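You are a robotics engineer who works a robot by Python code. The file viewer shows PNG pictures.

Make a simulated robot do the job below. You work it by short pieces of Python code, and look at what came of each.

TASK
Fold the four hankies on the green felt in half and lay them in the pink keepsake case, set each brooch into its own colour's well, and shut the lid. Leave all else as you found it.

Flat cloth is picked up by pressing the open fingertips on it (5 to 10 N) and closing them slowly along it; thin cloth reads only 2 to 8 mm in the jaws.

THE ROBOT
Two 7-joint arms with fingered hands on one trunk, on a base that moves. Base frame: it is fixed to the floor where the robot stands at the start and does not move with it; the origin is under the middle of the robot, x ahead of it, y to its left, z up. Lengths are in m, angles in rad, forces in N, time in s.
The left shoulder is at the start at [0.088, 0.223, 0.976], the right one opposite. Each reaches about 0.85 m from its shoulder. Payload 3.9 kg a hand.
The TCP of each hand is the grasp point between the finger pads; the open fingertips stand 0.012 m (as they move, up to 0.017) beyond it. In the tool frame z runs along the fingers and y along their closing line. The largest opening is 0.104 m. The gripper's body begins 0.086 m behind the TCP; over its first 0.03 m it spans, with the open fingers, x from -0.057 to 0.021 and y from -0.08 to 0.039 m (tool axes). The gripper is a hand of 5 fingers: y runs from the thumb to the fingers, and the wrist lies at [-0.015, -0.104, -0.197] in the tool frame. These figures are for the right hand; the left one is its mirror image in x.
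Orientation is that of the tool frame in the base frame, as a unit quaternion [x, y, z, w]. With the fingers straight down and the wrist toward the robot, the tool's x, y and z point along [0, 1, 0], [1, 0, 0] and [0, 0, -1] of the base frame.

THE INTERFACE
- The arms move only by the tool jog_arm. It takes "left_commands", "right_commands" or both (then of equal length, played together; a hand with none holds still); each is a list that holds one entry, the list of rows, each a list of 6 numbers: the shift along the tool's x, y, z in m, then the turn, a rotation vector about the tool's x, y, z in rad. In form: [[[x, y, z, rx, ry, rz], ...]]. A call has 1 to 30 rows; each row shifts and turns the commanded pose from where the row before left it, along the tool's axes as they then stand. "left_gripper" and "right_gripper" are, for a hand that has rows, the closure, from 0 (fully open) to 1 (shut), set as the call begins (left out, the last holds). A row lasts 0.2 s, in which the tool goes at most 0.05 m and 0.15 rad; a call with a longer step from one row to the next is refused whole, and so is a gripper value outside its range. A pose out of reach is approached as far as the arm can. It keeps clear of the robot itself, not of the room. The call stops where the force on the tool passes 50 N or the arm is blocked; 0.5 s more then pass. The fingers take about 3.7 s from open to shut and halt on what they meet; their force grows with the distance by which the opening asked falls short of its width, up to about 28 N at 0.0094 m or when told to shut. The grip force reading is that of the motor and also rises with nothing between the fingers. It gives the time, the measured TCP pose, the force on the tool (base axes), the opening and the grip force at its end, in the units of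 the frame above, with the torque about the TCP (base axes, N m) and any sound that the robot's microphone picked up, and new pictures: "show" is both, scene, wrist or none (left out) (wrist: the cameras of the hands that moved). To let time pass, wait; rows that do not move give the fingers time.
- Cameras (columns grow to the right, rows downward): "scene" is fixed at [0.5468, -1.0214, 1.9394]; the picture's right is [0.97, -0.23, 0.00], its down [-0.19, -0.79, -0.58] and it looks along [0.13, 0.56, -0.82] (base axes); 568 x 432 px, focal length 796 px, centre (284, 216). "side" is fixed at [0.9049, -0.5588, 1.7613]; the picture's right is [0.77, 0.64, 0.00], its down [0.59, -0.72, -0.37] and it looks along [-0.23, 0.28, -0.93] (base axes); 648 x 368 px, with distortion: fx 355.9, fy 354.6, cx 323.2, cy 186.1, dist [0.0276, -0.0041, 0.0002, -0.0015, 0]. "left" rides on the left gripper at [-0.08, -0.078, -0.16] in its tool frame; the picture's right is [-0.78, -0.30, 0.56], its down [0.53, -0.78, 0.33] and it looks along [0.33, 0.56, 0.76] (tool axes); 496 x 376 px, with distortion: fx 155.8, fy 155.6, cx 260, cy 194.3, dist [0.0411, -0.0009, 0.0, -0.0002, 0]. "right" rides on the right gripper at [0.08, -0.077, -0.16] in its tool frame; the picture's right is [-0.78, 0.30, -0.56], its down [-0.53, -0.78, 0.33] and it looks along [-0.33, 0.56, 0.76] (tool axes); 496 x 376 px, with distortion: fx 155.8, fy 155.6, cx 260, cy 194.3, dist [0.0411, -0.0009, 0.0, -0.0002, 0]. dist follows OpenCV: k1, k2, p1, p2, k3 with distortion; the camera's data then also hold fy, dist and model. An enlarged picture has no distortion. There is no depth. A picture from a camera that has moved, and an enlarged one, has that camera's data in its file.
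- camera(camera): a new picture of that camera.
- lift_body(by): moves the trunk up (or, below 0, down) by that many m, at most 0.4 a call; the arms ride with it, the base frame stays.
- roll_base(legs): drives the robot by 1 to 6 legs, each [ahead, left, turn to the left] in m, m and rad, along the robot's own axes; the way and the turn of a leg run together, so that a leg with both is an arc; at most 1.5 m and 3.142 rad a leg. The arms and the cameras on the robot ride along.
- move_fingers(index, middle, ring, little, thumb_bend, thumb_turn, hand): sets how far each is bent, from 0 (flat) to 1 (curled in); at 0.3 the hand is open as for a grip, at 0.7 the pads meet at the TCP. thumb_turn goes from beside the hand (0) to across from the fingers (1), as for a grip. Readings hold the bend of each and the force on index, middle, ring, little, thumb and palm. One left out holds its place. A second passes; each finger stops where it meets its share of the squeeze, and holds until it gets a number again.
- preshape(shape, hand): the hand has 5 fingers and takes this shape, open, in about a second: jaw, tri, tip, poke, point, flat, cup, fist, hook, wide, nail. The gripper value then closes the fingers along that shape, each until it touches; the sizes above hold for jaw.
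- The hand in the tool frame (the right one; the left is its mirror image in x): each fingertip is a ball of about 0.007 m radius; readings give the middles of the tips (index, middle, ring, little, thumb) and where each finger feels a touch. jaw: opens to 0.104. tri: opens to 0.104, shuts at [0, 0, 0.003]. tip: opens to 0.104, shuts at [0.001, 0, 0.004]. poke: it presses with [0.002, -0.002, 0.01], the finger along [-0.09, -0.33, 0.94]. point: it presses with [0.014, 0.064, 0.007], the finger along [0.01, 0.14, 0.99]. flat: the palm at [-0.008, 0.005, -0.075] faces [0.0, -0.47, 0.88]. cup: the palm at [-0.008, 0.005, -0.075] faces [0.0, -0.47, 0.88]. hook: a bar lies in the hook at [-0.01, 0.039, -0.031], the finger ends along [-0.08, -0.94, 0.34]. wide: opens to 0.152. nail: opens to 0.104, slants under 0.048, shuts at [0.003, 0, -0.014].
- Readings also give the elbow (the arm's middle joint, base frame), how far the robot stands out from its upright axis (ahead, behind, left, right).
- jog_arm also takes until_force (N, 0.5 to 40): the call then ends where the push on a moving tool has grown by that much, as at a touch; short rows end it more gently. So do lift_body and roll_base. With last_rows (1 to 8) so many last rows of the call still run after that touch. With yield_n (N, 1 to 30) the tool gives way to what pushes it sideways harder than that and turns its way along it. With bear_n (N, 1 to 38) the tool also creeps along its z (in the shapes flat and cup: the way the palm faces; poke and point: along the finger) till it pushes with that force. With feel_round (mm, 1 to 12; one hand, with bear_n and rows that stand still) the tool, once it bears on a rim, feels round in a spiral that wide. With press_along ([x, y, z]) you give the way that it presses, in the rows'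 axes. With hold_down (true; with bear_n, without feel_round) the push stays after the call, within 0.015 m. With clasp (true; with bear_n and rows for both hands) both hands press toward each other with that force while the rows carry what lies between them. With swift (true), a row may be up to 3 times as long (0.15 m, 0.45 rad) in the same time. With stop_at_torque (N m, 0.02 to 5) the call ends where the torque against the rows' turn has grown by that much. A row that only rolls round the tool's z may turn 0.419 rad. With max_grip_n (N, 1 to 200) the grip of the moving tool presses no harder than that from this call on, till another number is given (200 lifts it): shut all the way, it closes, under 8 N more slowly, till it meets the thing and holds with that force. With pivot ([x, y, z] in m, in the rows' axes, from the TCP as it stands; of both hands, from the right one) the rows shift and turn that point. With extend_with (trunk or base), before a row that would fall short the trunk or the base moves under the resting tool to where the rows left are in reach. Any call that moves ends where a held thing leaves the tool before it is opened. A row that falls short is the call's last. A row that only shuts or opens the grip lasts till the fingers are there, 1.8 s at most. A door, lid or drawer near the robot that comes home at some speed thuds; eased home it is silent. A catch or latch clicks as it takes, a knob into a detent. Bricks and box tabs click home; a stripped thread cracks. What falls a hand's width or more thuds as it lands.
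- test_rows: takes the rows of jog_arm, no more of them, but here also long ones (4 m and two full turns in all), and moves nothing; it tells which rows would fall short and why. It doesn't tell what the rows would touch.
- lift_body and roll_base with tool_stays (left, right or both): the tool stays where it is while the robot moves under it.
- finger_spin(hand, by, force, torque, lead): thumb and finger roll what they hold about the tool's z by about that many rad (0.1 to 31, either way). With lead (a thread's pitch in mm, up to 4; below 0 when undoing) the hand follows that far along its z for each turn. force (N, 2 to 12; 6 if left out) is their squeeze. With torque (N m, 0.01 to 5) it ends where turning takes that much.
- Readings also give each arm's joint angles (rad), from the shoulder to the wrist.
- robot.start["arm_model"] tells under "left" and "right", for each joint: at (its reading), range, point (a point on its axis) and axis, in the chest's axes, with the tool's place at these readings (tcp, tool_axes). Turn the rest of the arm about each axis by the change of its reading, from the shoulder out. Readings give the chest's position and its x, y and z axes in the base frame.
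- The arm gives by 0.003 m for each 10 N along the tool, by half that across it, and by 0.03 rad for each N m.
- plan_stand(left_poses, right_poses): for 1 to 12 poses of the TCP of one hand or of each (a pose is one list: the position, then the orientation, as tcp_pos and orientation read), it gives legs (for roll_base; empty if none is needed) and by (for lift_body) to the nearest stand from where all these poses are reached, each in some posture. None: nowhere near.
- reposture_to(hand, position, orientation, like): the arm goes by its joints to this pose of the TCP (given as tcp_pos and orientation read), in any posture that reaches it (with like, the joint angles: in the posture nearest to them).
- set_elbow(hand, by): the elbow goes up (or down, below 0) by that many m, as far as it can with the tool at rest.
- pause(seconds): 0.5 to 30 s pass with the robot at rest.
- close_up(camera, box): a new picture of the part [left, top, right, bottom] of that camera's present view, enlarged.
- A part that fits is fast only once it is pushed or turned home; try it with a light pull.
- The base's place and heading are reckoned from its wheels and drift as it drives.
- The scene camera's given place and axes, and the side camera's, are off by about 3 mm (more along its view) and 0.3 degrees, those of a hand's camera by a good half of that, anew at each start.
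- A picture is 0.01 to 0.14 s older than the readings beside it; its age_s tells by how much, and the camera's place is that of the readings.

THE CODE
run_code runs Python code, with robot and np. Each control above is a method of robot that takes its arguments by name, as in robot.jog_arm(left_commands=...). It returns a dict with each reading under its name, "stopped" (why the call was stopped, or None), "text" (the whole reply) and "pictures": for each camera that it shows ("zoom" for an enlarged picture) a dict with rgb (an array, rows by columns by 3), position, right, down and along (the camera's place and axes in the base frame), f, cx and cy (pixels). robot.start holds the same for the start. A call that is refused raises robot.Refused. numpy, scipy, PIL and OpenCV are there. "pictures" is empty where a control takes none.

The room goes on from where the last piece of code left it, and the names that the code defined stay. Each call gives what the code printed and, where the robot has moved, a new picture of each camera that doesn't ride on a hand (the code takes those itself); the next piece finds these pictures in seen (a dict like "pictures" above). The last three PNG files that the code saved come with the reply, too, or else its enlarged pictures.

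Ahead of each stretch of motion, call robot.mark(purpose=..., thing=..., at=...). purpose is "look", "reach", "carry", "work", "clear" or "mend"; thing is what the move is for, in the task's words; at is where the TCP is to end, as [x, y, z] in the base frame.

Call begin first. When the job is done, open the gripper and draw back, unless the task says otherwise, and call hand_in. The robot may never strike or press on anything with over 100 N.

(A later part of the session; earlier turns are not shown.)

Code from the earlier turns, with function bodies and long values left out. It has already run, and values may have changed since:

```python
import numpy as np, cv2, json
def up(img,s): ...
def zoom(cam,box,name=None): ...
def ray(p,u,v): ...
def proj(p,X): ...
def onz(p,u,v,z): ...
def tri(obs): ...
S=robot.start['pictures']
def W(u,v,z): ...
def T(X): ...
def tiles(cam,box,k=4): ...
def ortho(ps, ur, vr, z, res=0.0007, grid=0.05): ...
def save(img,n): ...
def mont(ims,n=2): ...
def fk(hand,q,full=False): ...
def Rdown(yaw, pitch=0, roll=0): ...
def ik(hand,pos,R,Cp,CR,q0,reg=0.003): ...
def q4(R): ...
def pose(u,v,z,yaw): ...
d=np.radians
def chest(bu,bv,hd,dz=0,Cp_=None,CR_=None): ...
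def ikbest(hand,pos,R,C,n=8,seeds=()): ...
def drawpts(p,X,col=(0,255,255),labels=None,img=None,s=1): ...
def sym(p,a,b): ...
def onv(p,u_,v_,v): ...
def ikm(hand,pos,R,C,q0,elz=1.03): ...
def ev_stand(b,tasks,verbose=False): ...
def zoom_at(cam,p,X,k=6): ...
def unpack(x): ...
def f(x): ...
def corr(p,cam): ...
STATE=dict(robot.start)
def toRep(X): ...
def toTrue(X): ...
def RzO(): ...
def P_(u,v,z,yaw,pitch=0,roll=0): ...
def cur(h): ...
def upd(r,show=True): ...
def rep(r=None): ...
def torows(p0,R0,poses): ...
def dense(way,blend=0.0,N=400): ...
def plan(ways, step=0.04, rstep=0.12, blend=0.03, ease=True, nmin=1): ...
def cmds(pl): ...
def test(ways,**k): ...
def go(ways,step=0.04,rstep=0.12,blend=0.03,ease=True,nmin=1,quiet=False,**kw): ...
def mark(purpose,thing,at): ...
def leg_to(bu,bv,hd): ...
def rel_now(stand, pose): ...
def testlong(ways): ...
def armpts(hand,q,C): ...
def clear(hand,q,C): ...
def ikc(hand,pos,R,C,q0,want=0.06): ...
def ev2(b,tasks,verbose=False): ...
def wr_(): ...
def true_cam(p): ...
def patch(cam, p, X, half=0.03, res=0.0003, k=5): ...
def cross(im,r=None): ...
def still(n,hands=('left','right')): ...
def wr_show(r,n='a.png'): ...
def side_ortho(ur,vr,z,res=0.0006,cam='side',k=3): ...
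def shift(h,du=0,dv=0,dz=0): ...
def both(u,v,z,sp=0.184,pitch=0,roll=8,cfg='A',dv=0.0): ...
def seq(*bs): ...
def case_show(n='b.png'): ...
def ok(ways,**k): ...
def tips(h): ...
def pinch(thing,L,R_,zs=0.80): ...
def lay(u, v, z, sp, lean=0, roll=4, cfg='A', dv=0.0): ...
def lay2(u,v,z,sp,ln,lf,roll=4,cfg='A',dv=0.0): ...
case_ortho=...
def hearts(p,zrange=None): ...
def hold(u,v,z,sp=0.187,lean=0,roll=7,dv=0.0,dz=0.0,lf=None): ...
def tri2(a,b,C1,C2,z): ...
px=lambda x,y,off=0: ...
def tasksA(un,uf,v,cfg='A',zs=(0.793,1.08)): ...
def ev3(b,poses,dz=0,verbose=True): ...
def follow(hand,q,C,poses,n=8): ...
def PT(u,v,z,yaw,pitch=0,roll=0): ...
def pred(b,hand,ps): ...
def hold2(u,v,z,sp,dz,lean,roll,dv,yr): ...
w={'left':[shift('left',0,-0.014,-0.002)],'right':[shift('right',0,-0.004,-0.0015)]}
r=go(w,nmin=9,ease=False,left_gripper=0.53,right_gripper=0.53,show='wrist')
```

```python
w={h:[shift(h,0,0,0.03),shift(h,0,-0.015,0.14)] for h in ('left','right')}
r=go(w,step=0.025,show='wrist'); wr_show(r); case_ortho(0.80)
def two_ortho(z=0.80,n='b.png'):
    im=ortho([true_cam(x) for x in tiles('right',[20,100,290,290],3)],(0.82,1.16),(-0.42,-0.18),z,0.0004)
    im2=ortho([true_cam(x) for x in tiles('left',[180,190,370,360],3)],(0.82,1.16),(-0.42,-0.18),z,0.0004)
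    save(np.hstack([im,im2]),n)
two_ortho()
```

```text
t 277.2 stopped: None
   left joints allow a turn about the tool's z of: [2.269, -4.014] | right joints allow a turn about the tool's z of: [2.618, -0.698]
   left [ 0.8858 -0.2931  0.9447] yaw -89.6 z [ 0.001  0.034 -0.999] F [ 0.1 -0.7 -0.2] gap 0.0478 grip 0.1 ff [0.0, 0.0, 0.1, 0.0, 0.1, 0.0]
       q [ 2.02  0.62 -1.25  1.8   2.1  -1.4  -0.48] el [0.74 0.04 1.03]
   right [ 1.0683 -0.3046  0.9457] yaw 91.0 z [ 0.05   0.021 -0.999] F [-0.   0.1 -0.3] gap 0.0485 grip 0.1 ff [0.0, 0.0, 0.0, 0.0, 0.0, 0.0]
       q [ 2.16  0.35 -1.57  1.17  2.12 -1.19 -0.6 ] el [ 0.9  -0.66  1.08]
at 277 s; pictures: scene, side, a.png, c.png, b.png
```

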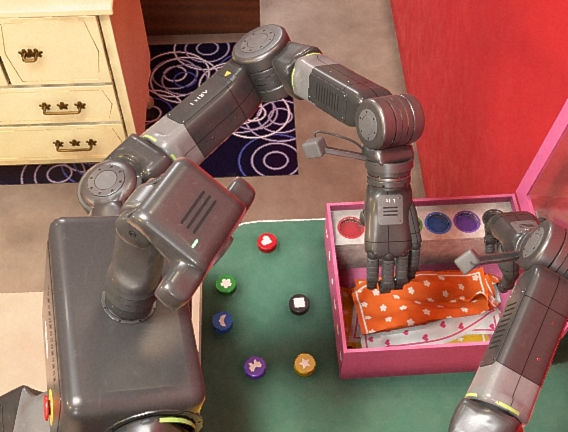

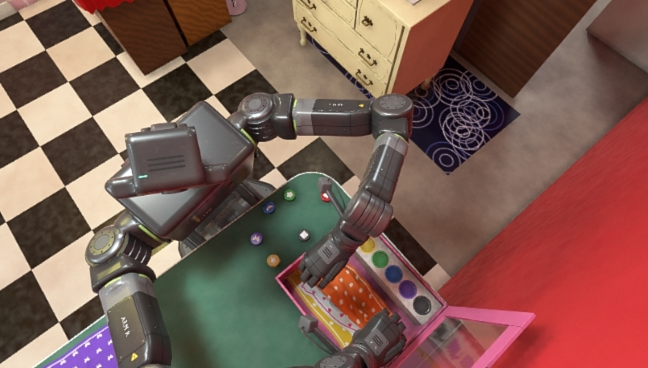

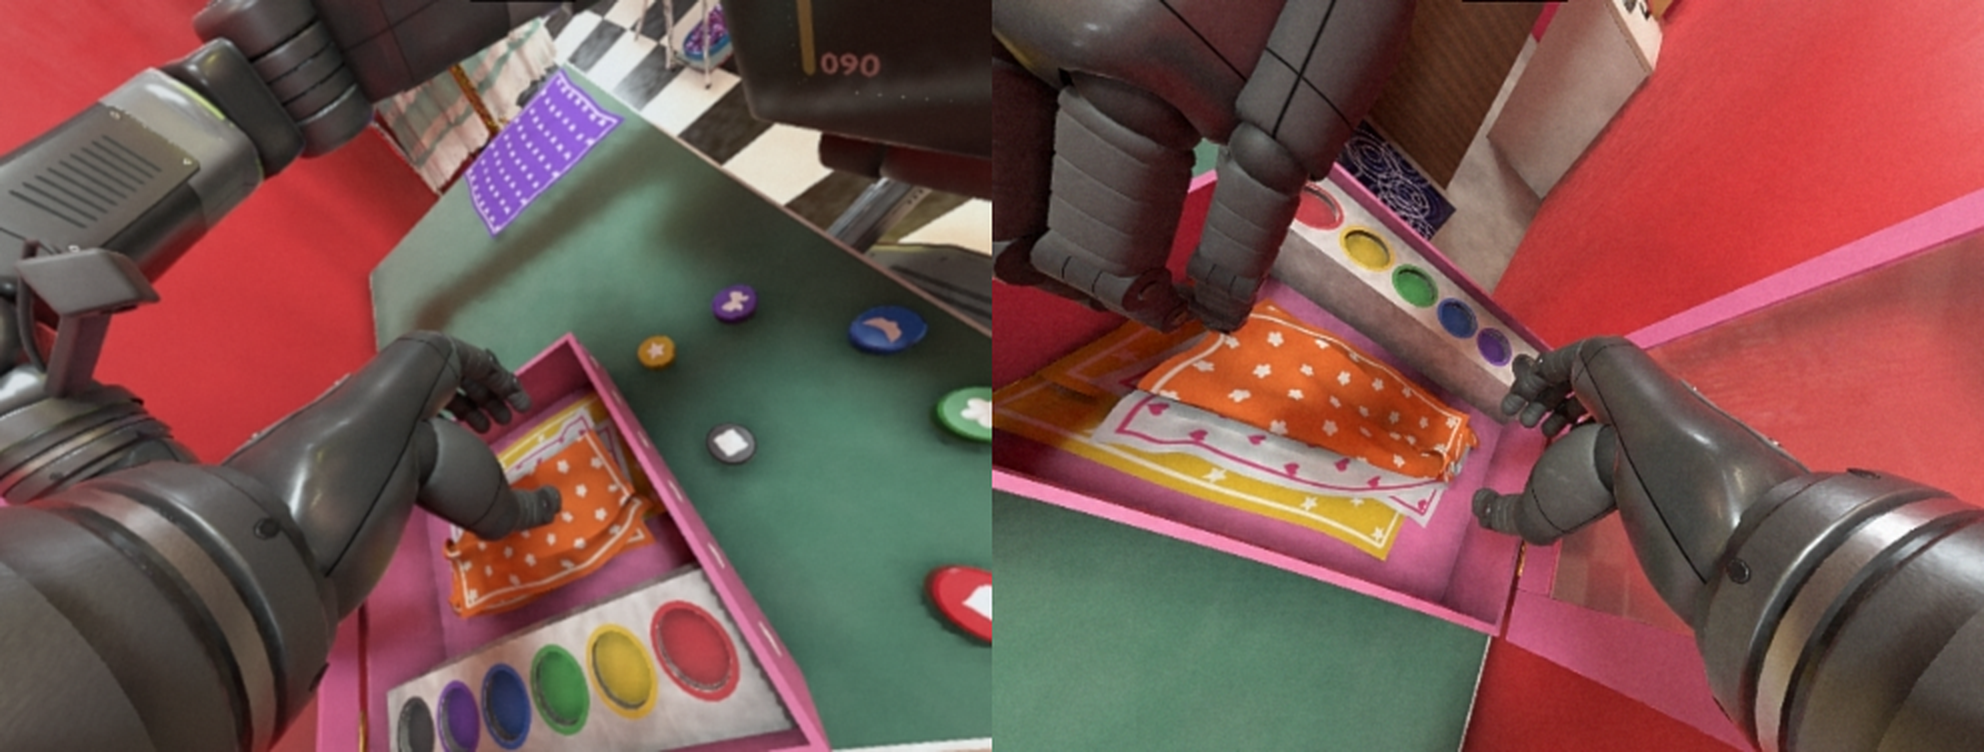

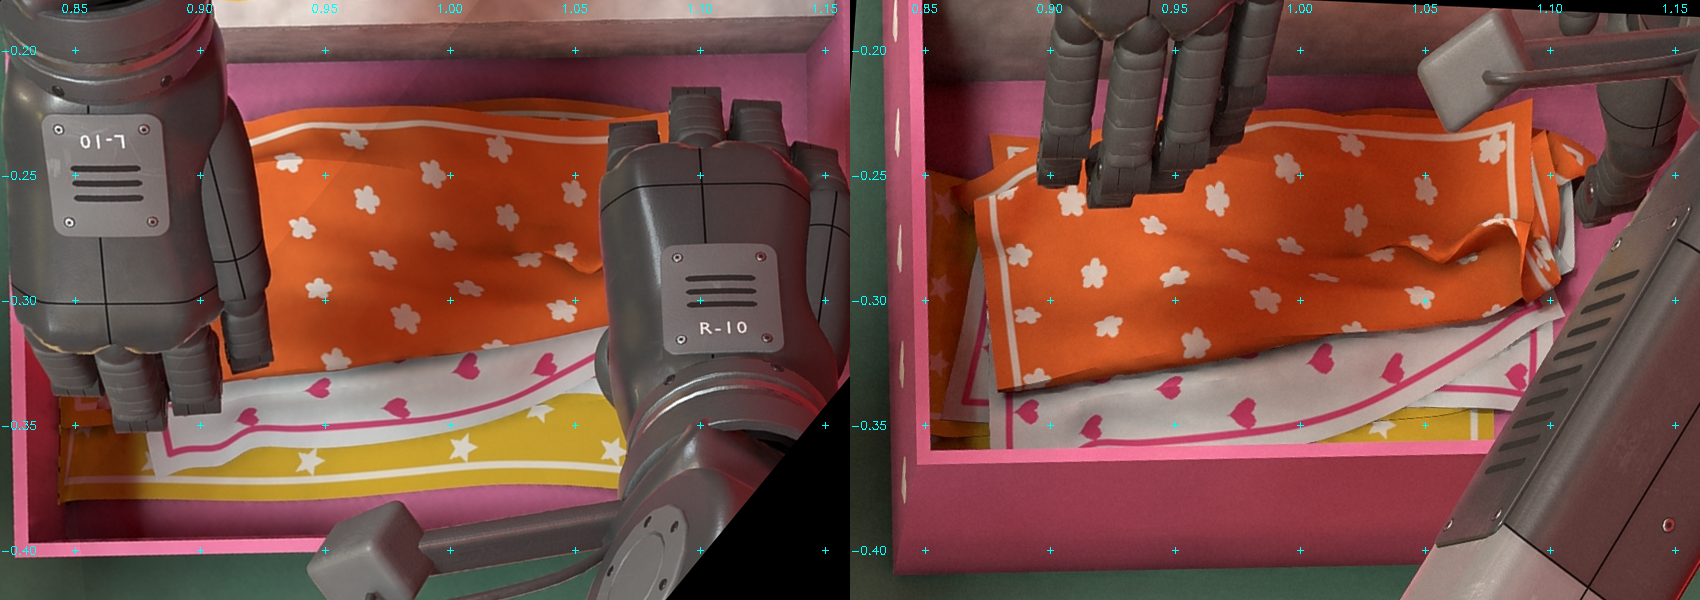

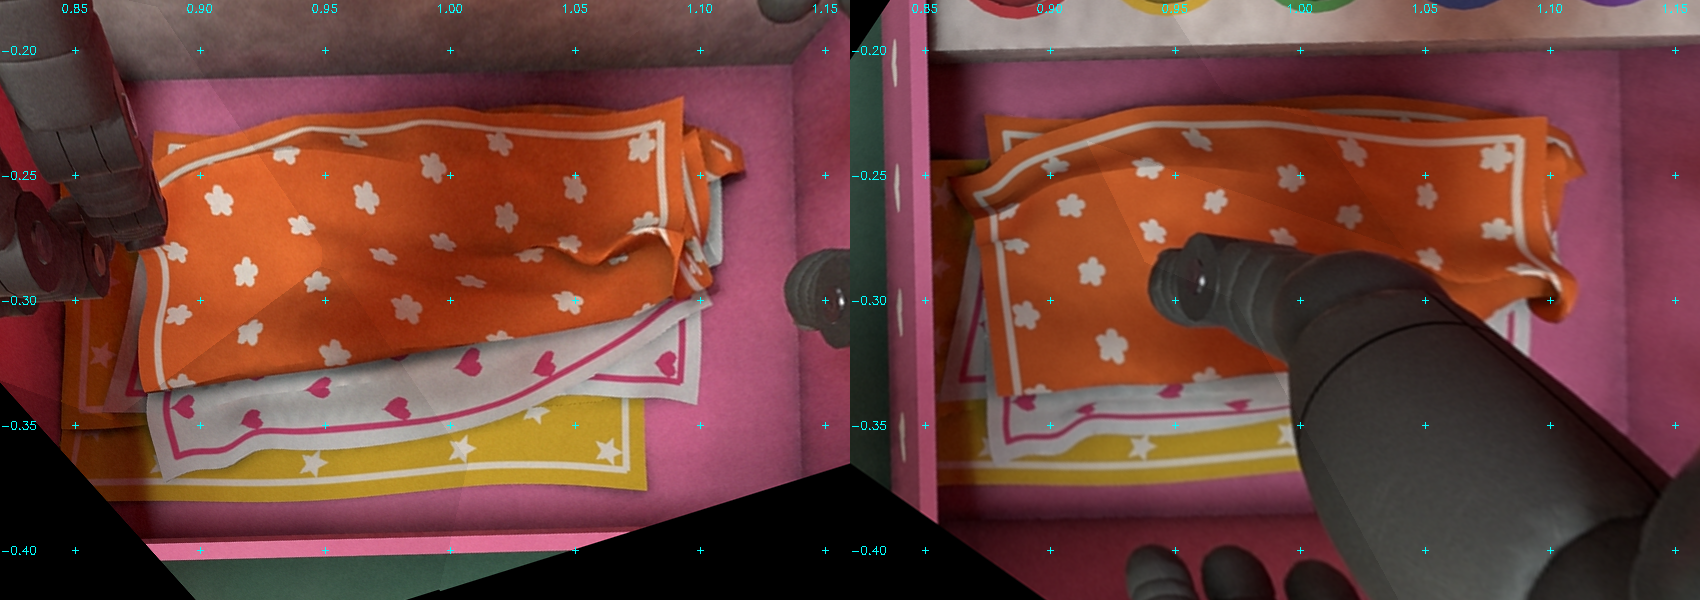

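```python
a=zoom('right',[175,185,255,265]); e=zoom_at('scene',S['scene'],W(1.07,-0.275,0.8),7)
save(mont([np.array(up(a['rgb'],2)),np.array(up(e['rgb'],2))[:750]]),'a.png')
pl,pr=[true_cam(x) for x in wr_()]; CL,CR_=T(pl['position']),T(pr['position'])
for nm,a,b in [('cornerU',(683,97),(1546,117)),('f1',(642,147),(1497,157)),('f2',(574,188),(1427,195)),('f3',(506,216),(1350,215)),('f4',(570,242),(1430,257)),('f5',(335,352),(1112,346)),('f6',(245,271),(1090,271)),('f7',(366,198),(1214,201)),('foldnear',(143,392),(998,397)),('cornerL',(745,176),(1586,176)),('ridge',(676,232),(1575,290))]:
    print(nm,tri2(px(*a),px(*b,850),CR_,CL,0.80))
```

```text
cornerU (array([ 1.0882, -0.2261,  0.8117]), 0.9)
f1 (array([ 1.0746, -0.2421,  0.8055]), 0.6)
f2 (array([ 1.0484, -0.2573,  0.8037]), 0.5)
f3 (array([ 1.0223, -0.2659,  0.7976]), 0.6)
f4 (array([ 1.0455, -0.2806,  0.8089]), 0.7)
f5 (array([ 0.9439, -0.3211,  0.7706]), 10.0)
f6 (array([ 0.9172, -0.2883,  0.7982]), 0.7)
f7 (array([ 0.966 , -0.2599,  0.8003]), 0.7)
foldnear (array([ 0.8784, -0.3374,  0.8035]), 0.1)
cornerL (array([ 1.1183, -0.2501,  0.7973]), 1.1)
ridge (array([ 1.0769, -0.287 ,  0.8347]), 1.2)
at 277 s; pictures: none, as the robot has not moved
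```

```python
a=zoom('right',[175,185,255,265]); e=zoom_at('scene',S['scene'],W(1.07,-0.275,0.8),7)
save(np.array(up(a['rgb'],2)),'a.png'); save(np.array(up(e['rgb'],2)),'b.png')
```

```text
at 277 s; pictures: a.png, b.png
```

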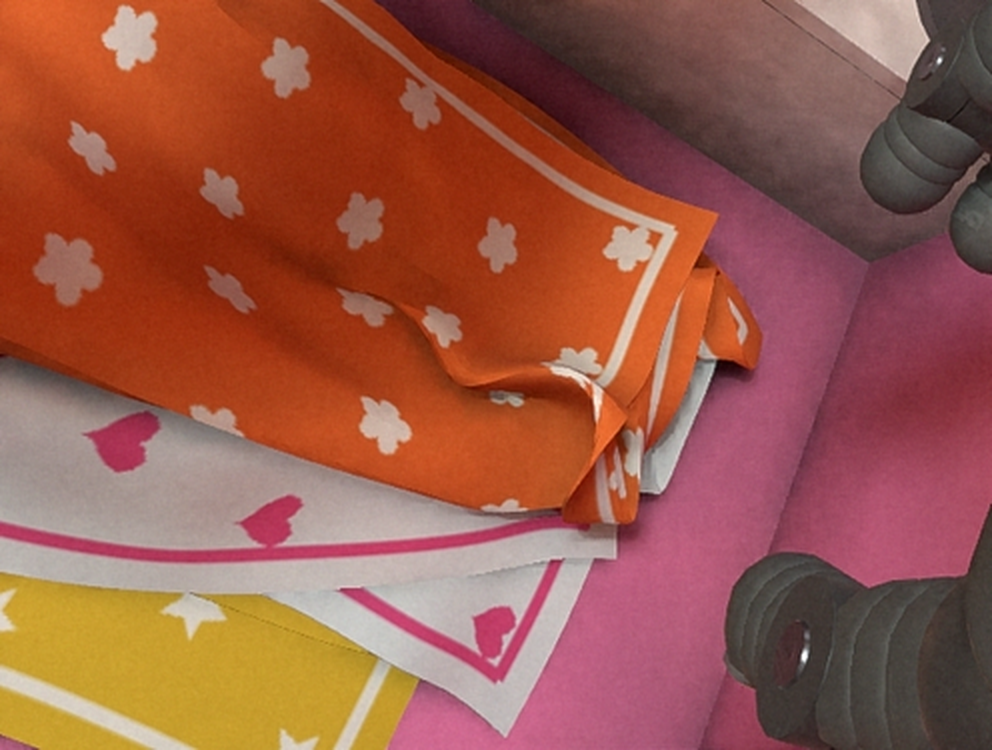

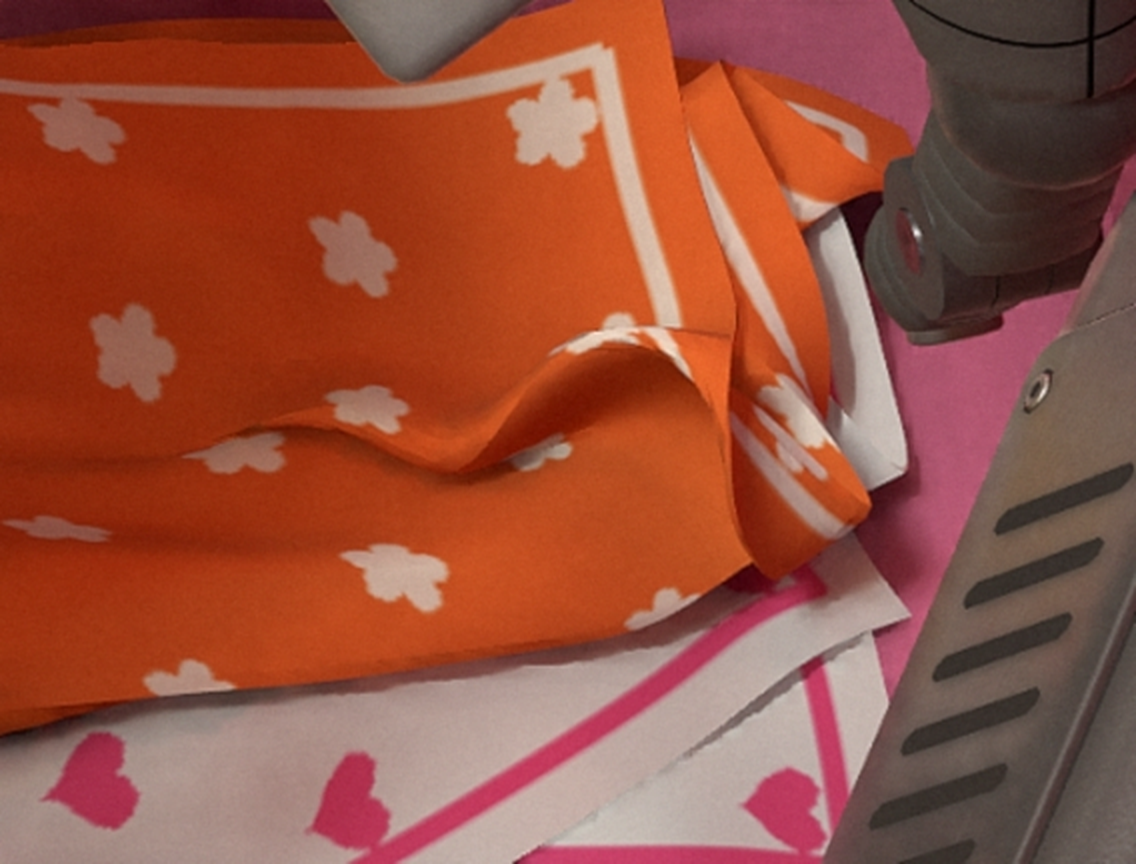

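```python
w={'left':[P_(0.86,-0.30,0.965,-90,0,0),P_(0.845,-0.31,0.975,-90,0,0),P_(0.845,-0.31,0.975,-90,0,0)],
   'right':[P_(1.060,-0.308,0.88,90,4,-3),P_(1.058,-0.306,0.835,90,6,-2),P_(1.058,-0.304,0.810,90,6,-2)]}
if ok(w,step=0.016,blend=0.012):
    mark('reach','orange hanky',W(1.058,-0.304,0.805))
    go(w,step=0.016,blend=0.012,right_gripper=0.93,left_gripper=0.5,quiet=True)
    mark('work','orange hanky',W(1.058,-0.338,0.805))
    r=upd(robot.jog_arm(**cmds(plan({'right':[shift('right',0,0,-0.003)]},nmin=5,ease=False)),bear_n=1.2,show='wrist'))
    print(tips('right')); a=zoom('right',[170,150,330,300]); save(np.array(up(a['rgb'],2)),'a.png')
```

```text
t 281.3 stopped: None
   right joints allow a turn about the tool's z of: [1.396, -1.047]
   left [ 0.8451 -0.3099  0.9753] yaw -90.2 z [-0.004 -0.    -1.   ] F [ 0.5 -0.2  0.3] gap 0.0515 grip 0.0 ff [0.0, 0.0, 0.1, 0.0, 0.0, 0.0]
       q [ 2.09  0.64 -1.22  1.89  2.18 -1.37 -0.37] el [0.73 0.04 1.05]
   right [ 1.0582 -0.3022  0.8114] yaw 89.8 z [ 0.038 -0.103 -0.994] F [0.  0.3 2.6] gap 0.0082 grip 0.0 ff [0.1, 0.0, 0.0, 0.0, 0.0, 0.1]
       q [ 2.02  0.34 -1.73  1.29  1.98 -1.02 -0.52] el [ 0.92 -0.65  1.03]
[[ 1.0521 -0.2918  0.8062]
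 [ 1.0683 -0.2915  0.807 ]
 [ 1.0871 -0.2913  0.8109]
 [ 1.0999 -0.2871  0.8225]
 [ 1.0587 -0.3144  0.81  ]]
at 281 s; pictures: scene, side, a.png
```

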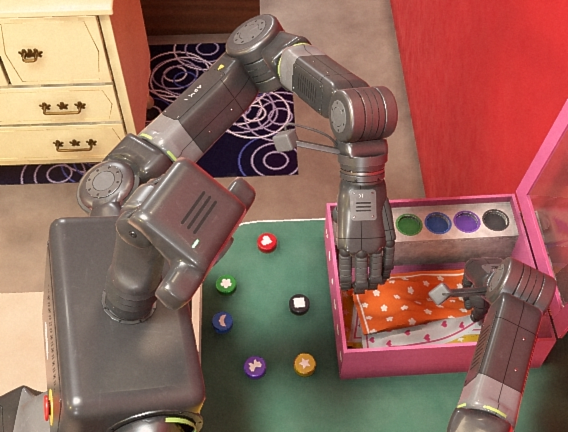

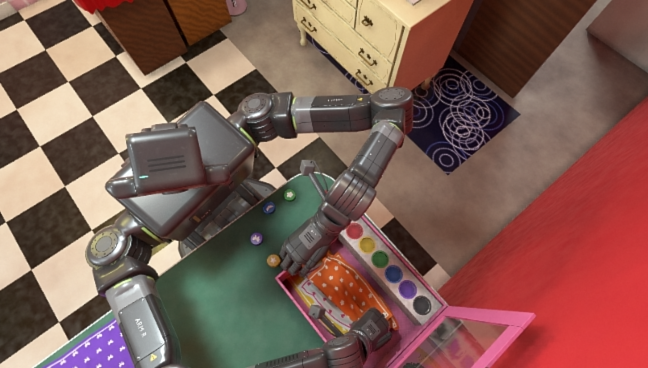

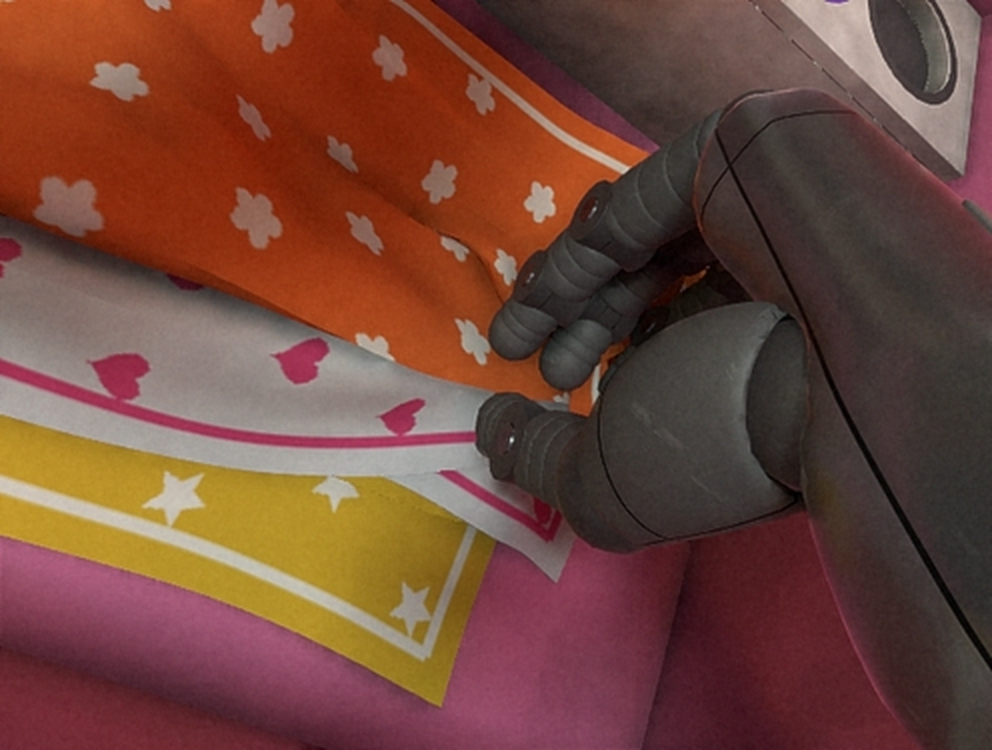

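```python
r=upd(robot.jog_arm(**cmds(plan({'right':[shift('right',0,-0.02,-0.001)]},nmin=7,ease=False)),bear_n=1.2,show='wrist'))
a=zoom('right',[150,130,330,300]); save(np.array(up(a['rgb'],2)),'a.png'); case_ortho(0.80)
```

```text
t 283.2 stopped: None
   right joints allow a turn about the tool's z of: [1.571, -1.047]
   left [ 0.8452 -0.31    0.9754] yaw -90.2 z [-0.004 -0.    -1.   ] F [ 0.6 -0.2  0.2] gap 0.0515 grip 0.0 ff [0.0, 0.0, 0.0, 0.1, 0.1, 0.0]
       q [ 2.09  0.64 -1.22  1.89  2.18 -1.37 -0.37] el [0.73 0.04 1.05]
   right [ 1.0582 -0.322   0.8114] yaw 89.8 z [ 0.038 -0.103 -0.994] F [-0.1  0.3  0.4] gap 0.0074 grip 0.0 ff [0.0, 0.0, 0.0, 0.0, 0.0, 0.0]
       q [ 2.02  0.39 -1.72  1.34  1.98 -1.03 -0.52] el [ 0.91 -0.67  1.03]
at 283 s; pictures: scene, side, a.png, c.png
```

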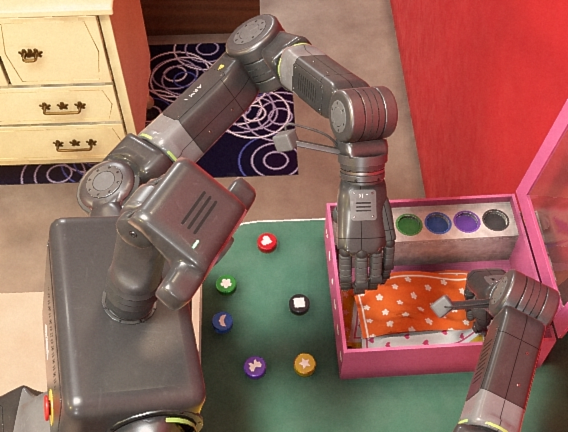

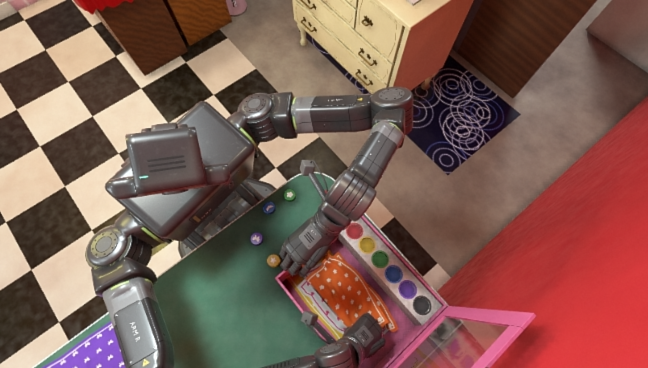

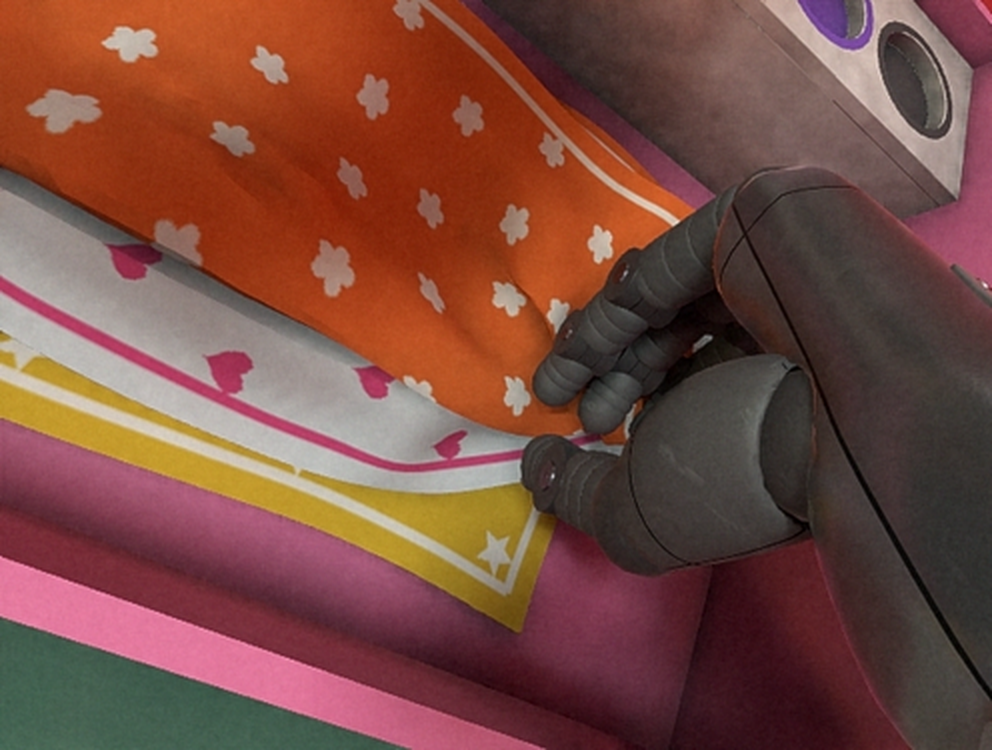

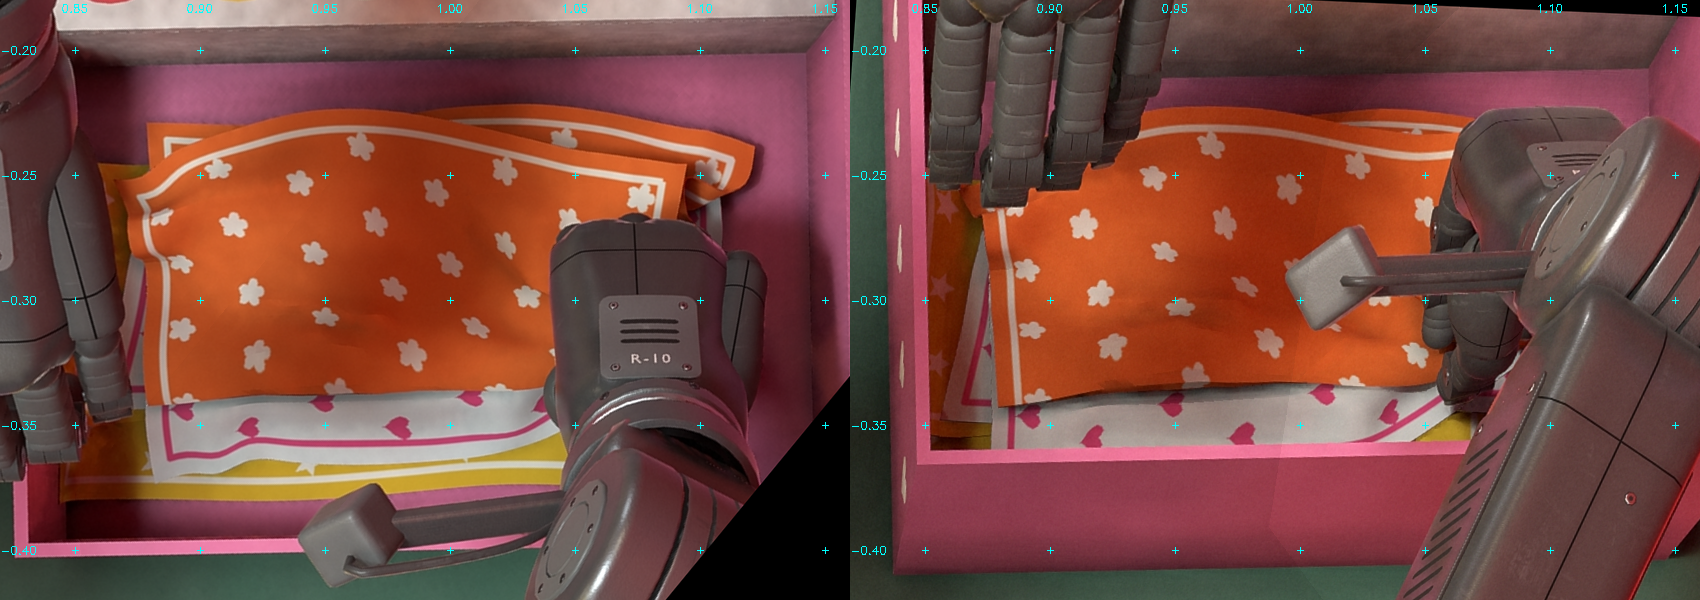

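```python
mark('clear','orange hanky',W(1.03,-0.32,0.975))
w={'right':[shift('right',0,0.001,0.03),P_(1.05,-0.315,0.91,90,2,-4),P_(1.03,-0.32,0.975,90,0,-5)]}
r=go(w,step=0.025,right_gripper=0.8,show='wrist'); case_ortho(0.80); two_ortho()
```

```text
t 285.2 stopped: None
   right joints allow a turn about the tool's z of: [2.094, -1.047]
   left [ 0.8452 -0.3101  0.9754] yaw -90.2 z [-0.006 -0.001 -1.   ] F [ 0.5 -0.5  0.6] gap 0.0515 grip 0.1 ff [0.0, 0.0, 0.1, 0.0, 0.0, 0.1]
       q [ 2.09  0.64 -1.22  1.89  2.18 -1.37 -0.37] el [0.73 0.04 1.05]
   right [ 1.0302 -0.3202  0.9748] yaw 90.1 z [ 0.086  0.    -0.996] F [-0.   0.1 -0.1] gap 0.0198 grip 0.0 ff [0.1, 0.0, 0.0, 0.0, 0.0, 0.1]
       q [ 2.25  0.43 -1.58  1.37  2.1  -1.18 -0.45] el [ 0.89 -0.69  1.1 ]
at 285 s; pictures: scene, side, c.png, b.png
```

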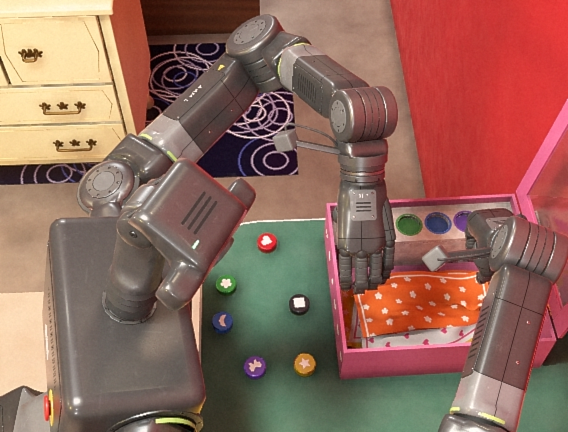

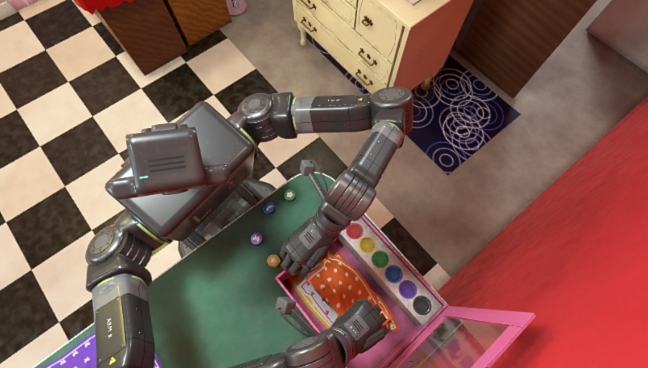

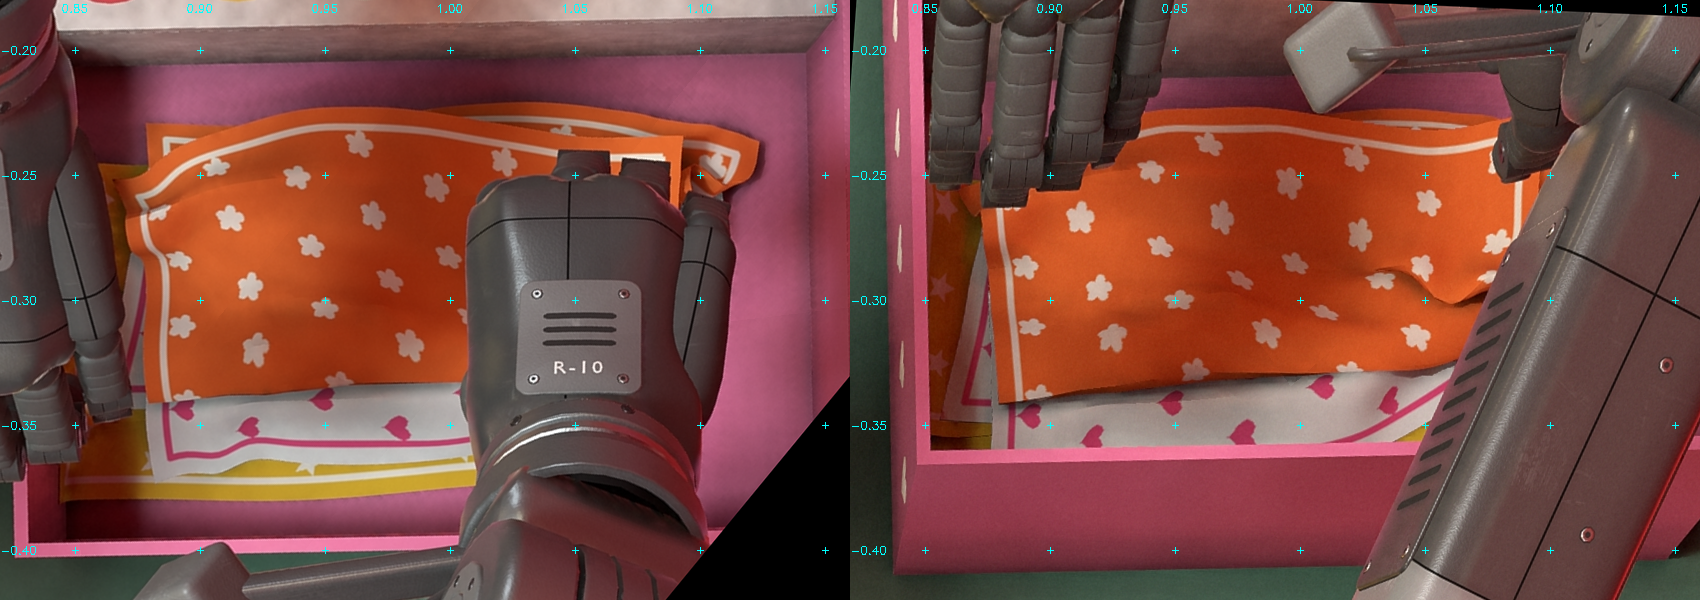

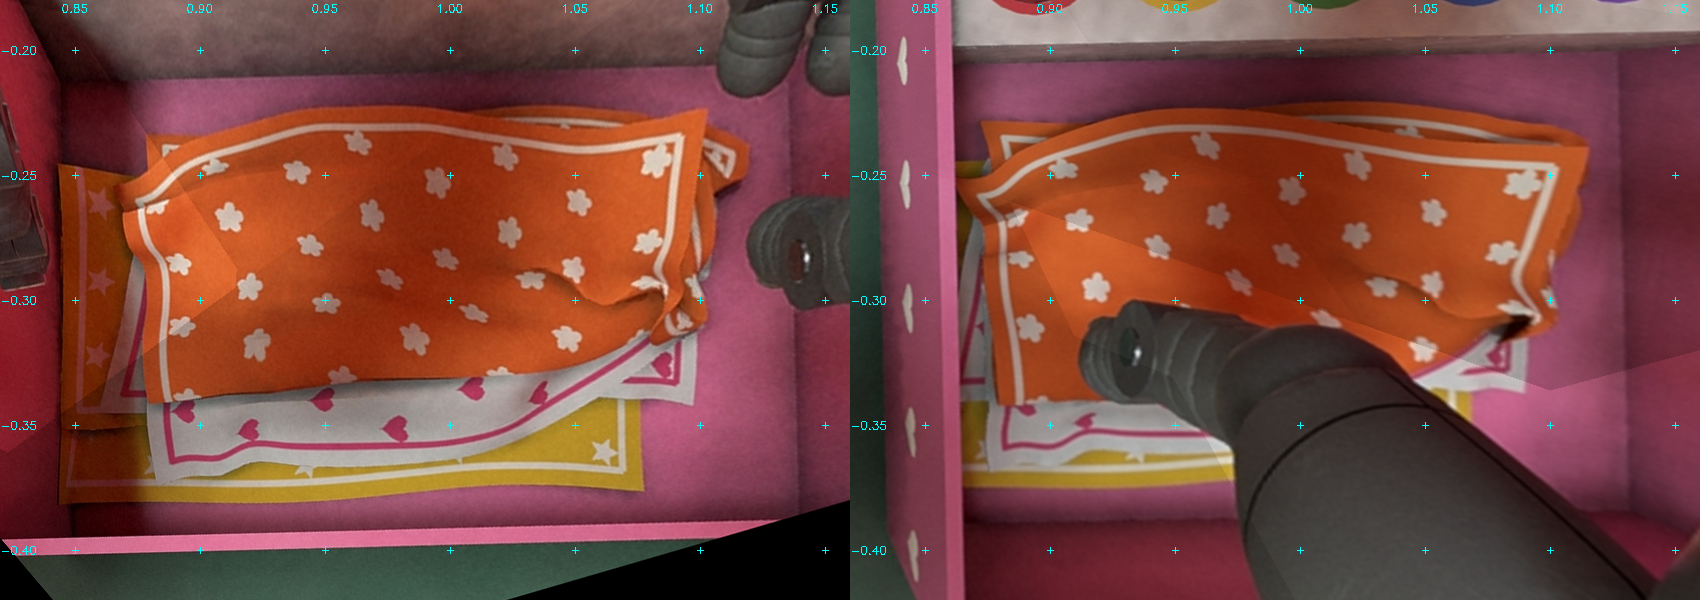

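```python
sd=corr(robot.camera(camera='side')['pictures']['side'],'side'); pl=true_cam(robot.camera(camera='left')['pictures']['left'])
im=np.hstack([ortho([sd],(-0.7,0.8),(-1.5,0.3),0.0,0.0025,0.2),ortho([S['side']],(-0.7,0.8),(-1.5,0.3),0.0,0.0025,0.2),ortho([pl],(-0.7,0.8),(-1.5,0.3),0.0,0.0025,0.2)])
save(im,'a.png'); print(STATE['stands out'])
```

```text
[0.64, 0.44, 0.48, 0.41]
at 285 s; pictures: a.png
```

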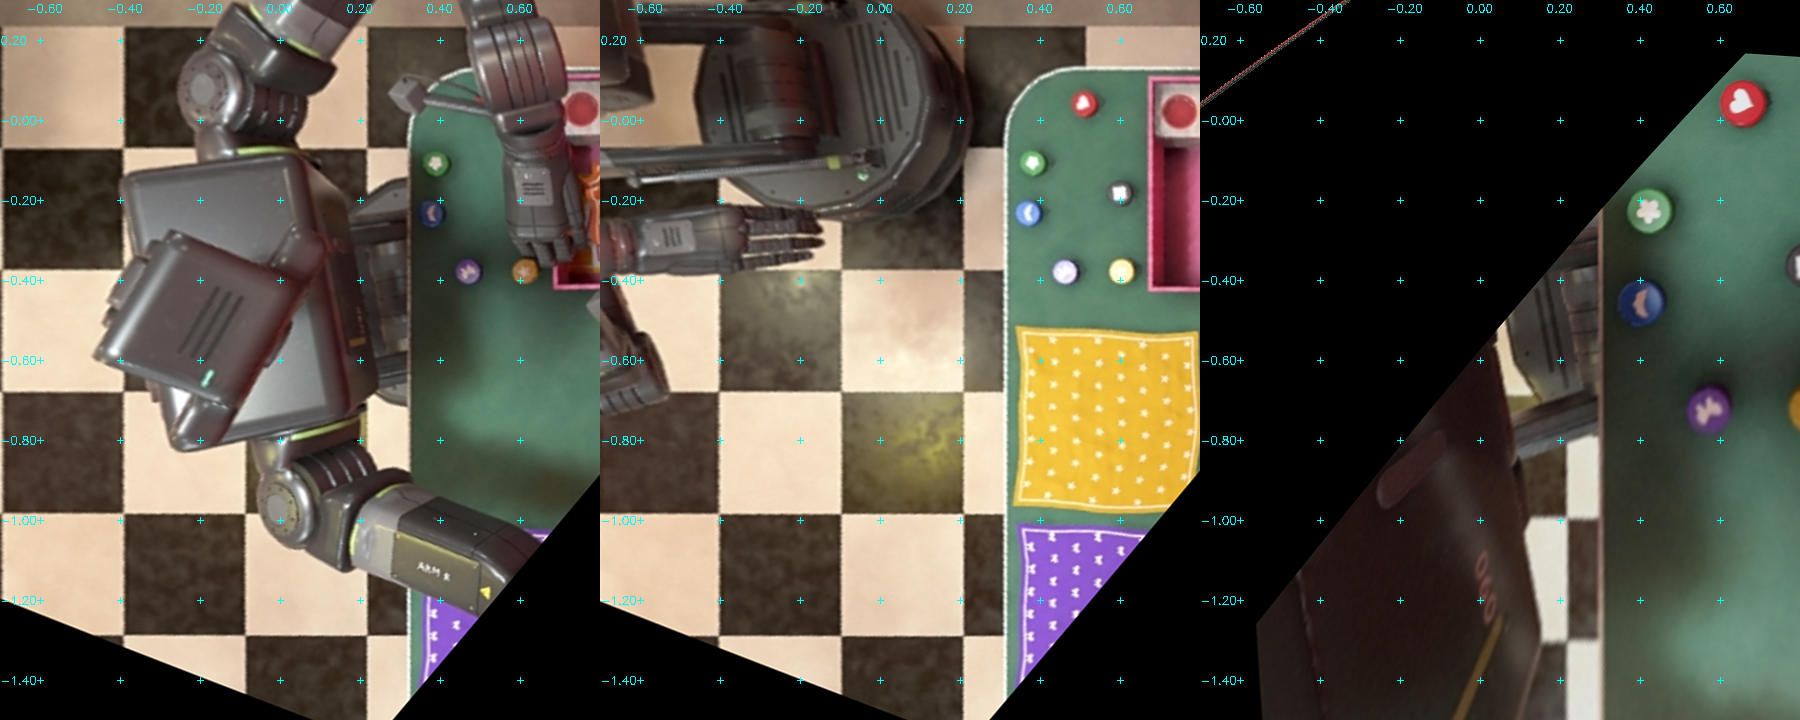

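```python
S4=(0.23,-0.55,0)
mark('reach','purple hanky',W(0.862,-0.778,0.793))
upd(robot.roll_base(legs=[leg_to(*S4)]))
w=seq(hold(0.668,-0.758,0.875,sp=0.192,roll=4,dv=-0.006))
if ok(w,step=0.035):
    r=go(w,step=0.035,left_gripper=0.6,right_gripper=0.6,show='wrist'); wr_show(r)
    C=chest(S4[0],S4[1],d(S4[2])); print(clear('right',np.array(STATE['right_joint angles']),C))
    im=ortho([true_cam(x) for x in tiles('left',[130,100,370,330],3)],(0.60,0.94),(-1.0,-0.68),0.782,0.0005)
    im2=ortho([true_cam(x) for x in tiles('right',[0,110,330,376],3)],(0.60,0.94),(-1.0,-0.68),0.782,0.0005)
    save(np.hstack([im,im2]),'b.png'); print(tips('left'),tips('right'))
```

```text
t 287.8 stopped: None
   left [ 0.6276 -0.5153  0.9751] yaw -101.1 z [-0.006  0.    -1.   ] F [ 0.1 -0.4  0.3] gap 0.0515 grip 0.2 ff [0.0, 0.0, 0.0, 0.1, 0.0, 0.1]
       q [ 2.09  0.64 -1.22  1.89  2.18 -1.37 -0.37] el [ 0.59 -0.15  1.05]
   right [ 0.8069 -0.5603  0.9741] yaw 79.2 z [ 0.084 -0.016 -0.996] F [-0.1 -0.1 -0.1] gap 0.0198 grip 0.0 ff [0.0, 0.1, 0.0, 0.0, 0.0, 0.0]
       q [ 2.25  0.43 -1.58  1.37  2.1  -1.18 -0.45] el [ 0.6  -0.89  1.1 ]
t 290.8 stopped: None
   left joints allow a turn about the tool's z of: [1.047, -1.396] | right joints allow a turn about the tool's z of: [4.014, -0.873]
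   left [ 0.6687 -0.7582  0.8754] yaw -90.2 z [-0.002 -0.002 -1.   ] F [ 0.1 -0.5  0.5] gap 0.0419 grip 0.0 ff [0.0, 0.1, 0.1, 0.0, 0.1, 0.0]
       q [ 2.04 -0.01 -1.48  1.48  1.8  -1.02 -0.08] el [ 0.64 -0.35  1.04]
   right [ 0.8599 -0.7647  0.8746] yaw 89.9 z [ 0.072  0.001 -0.997] F [ 0.  -0.1 -0.2] gap 0.0397 grip 0.0 ff [0.0, 0.0, 0.0, 0.1, 0.1, 0.0]
       q [ 2.    0.71 -1.51  1.14  2.16 -1.42 -1.15] el [ 0.58 -0.97  1.02]
[0.1047 0.0778 0.1422 0.3012]
[[ 0.6627 -0.7864  0.8717]
 [ 0.679  -0.7862  0.871 ]
 [ 0.6962 -0.7866  0.8746]
 [ 0.7114 -0.7885  0.8868]
 [ 0.6688 -0.7294  0.8722]] [[ 0.8547 -0.737   0.8703]
 [ 0.871  -0.7358  0.8706]
 [ 0.8879 -0.7352  0.8769]
 [ 0.902  -0.735   0.889 ]
 [ 0.8595 -0.7927  0.8716]]
at 291 s; pictures: scene, side, a.png, b.png
```

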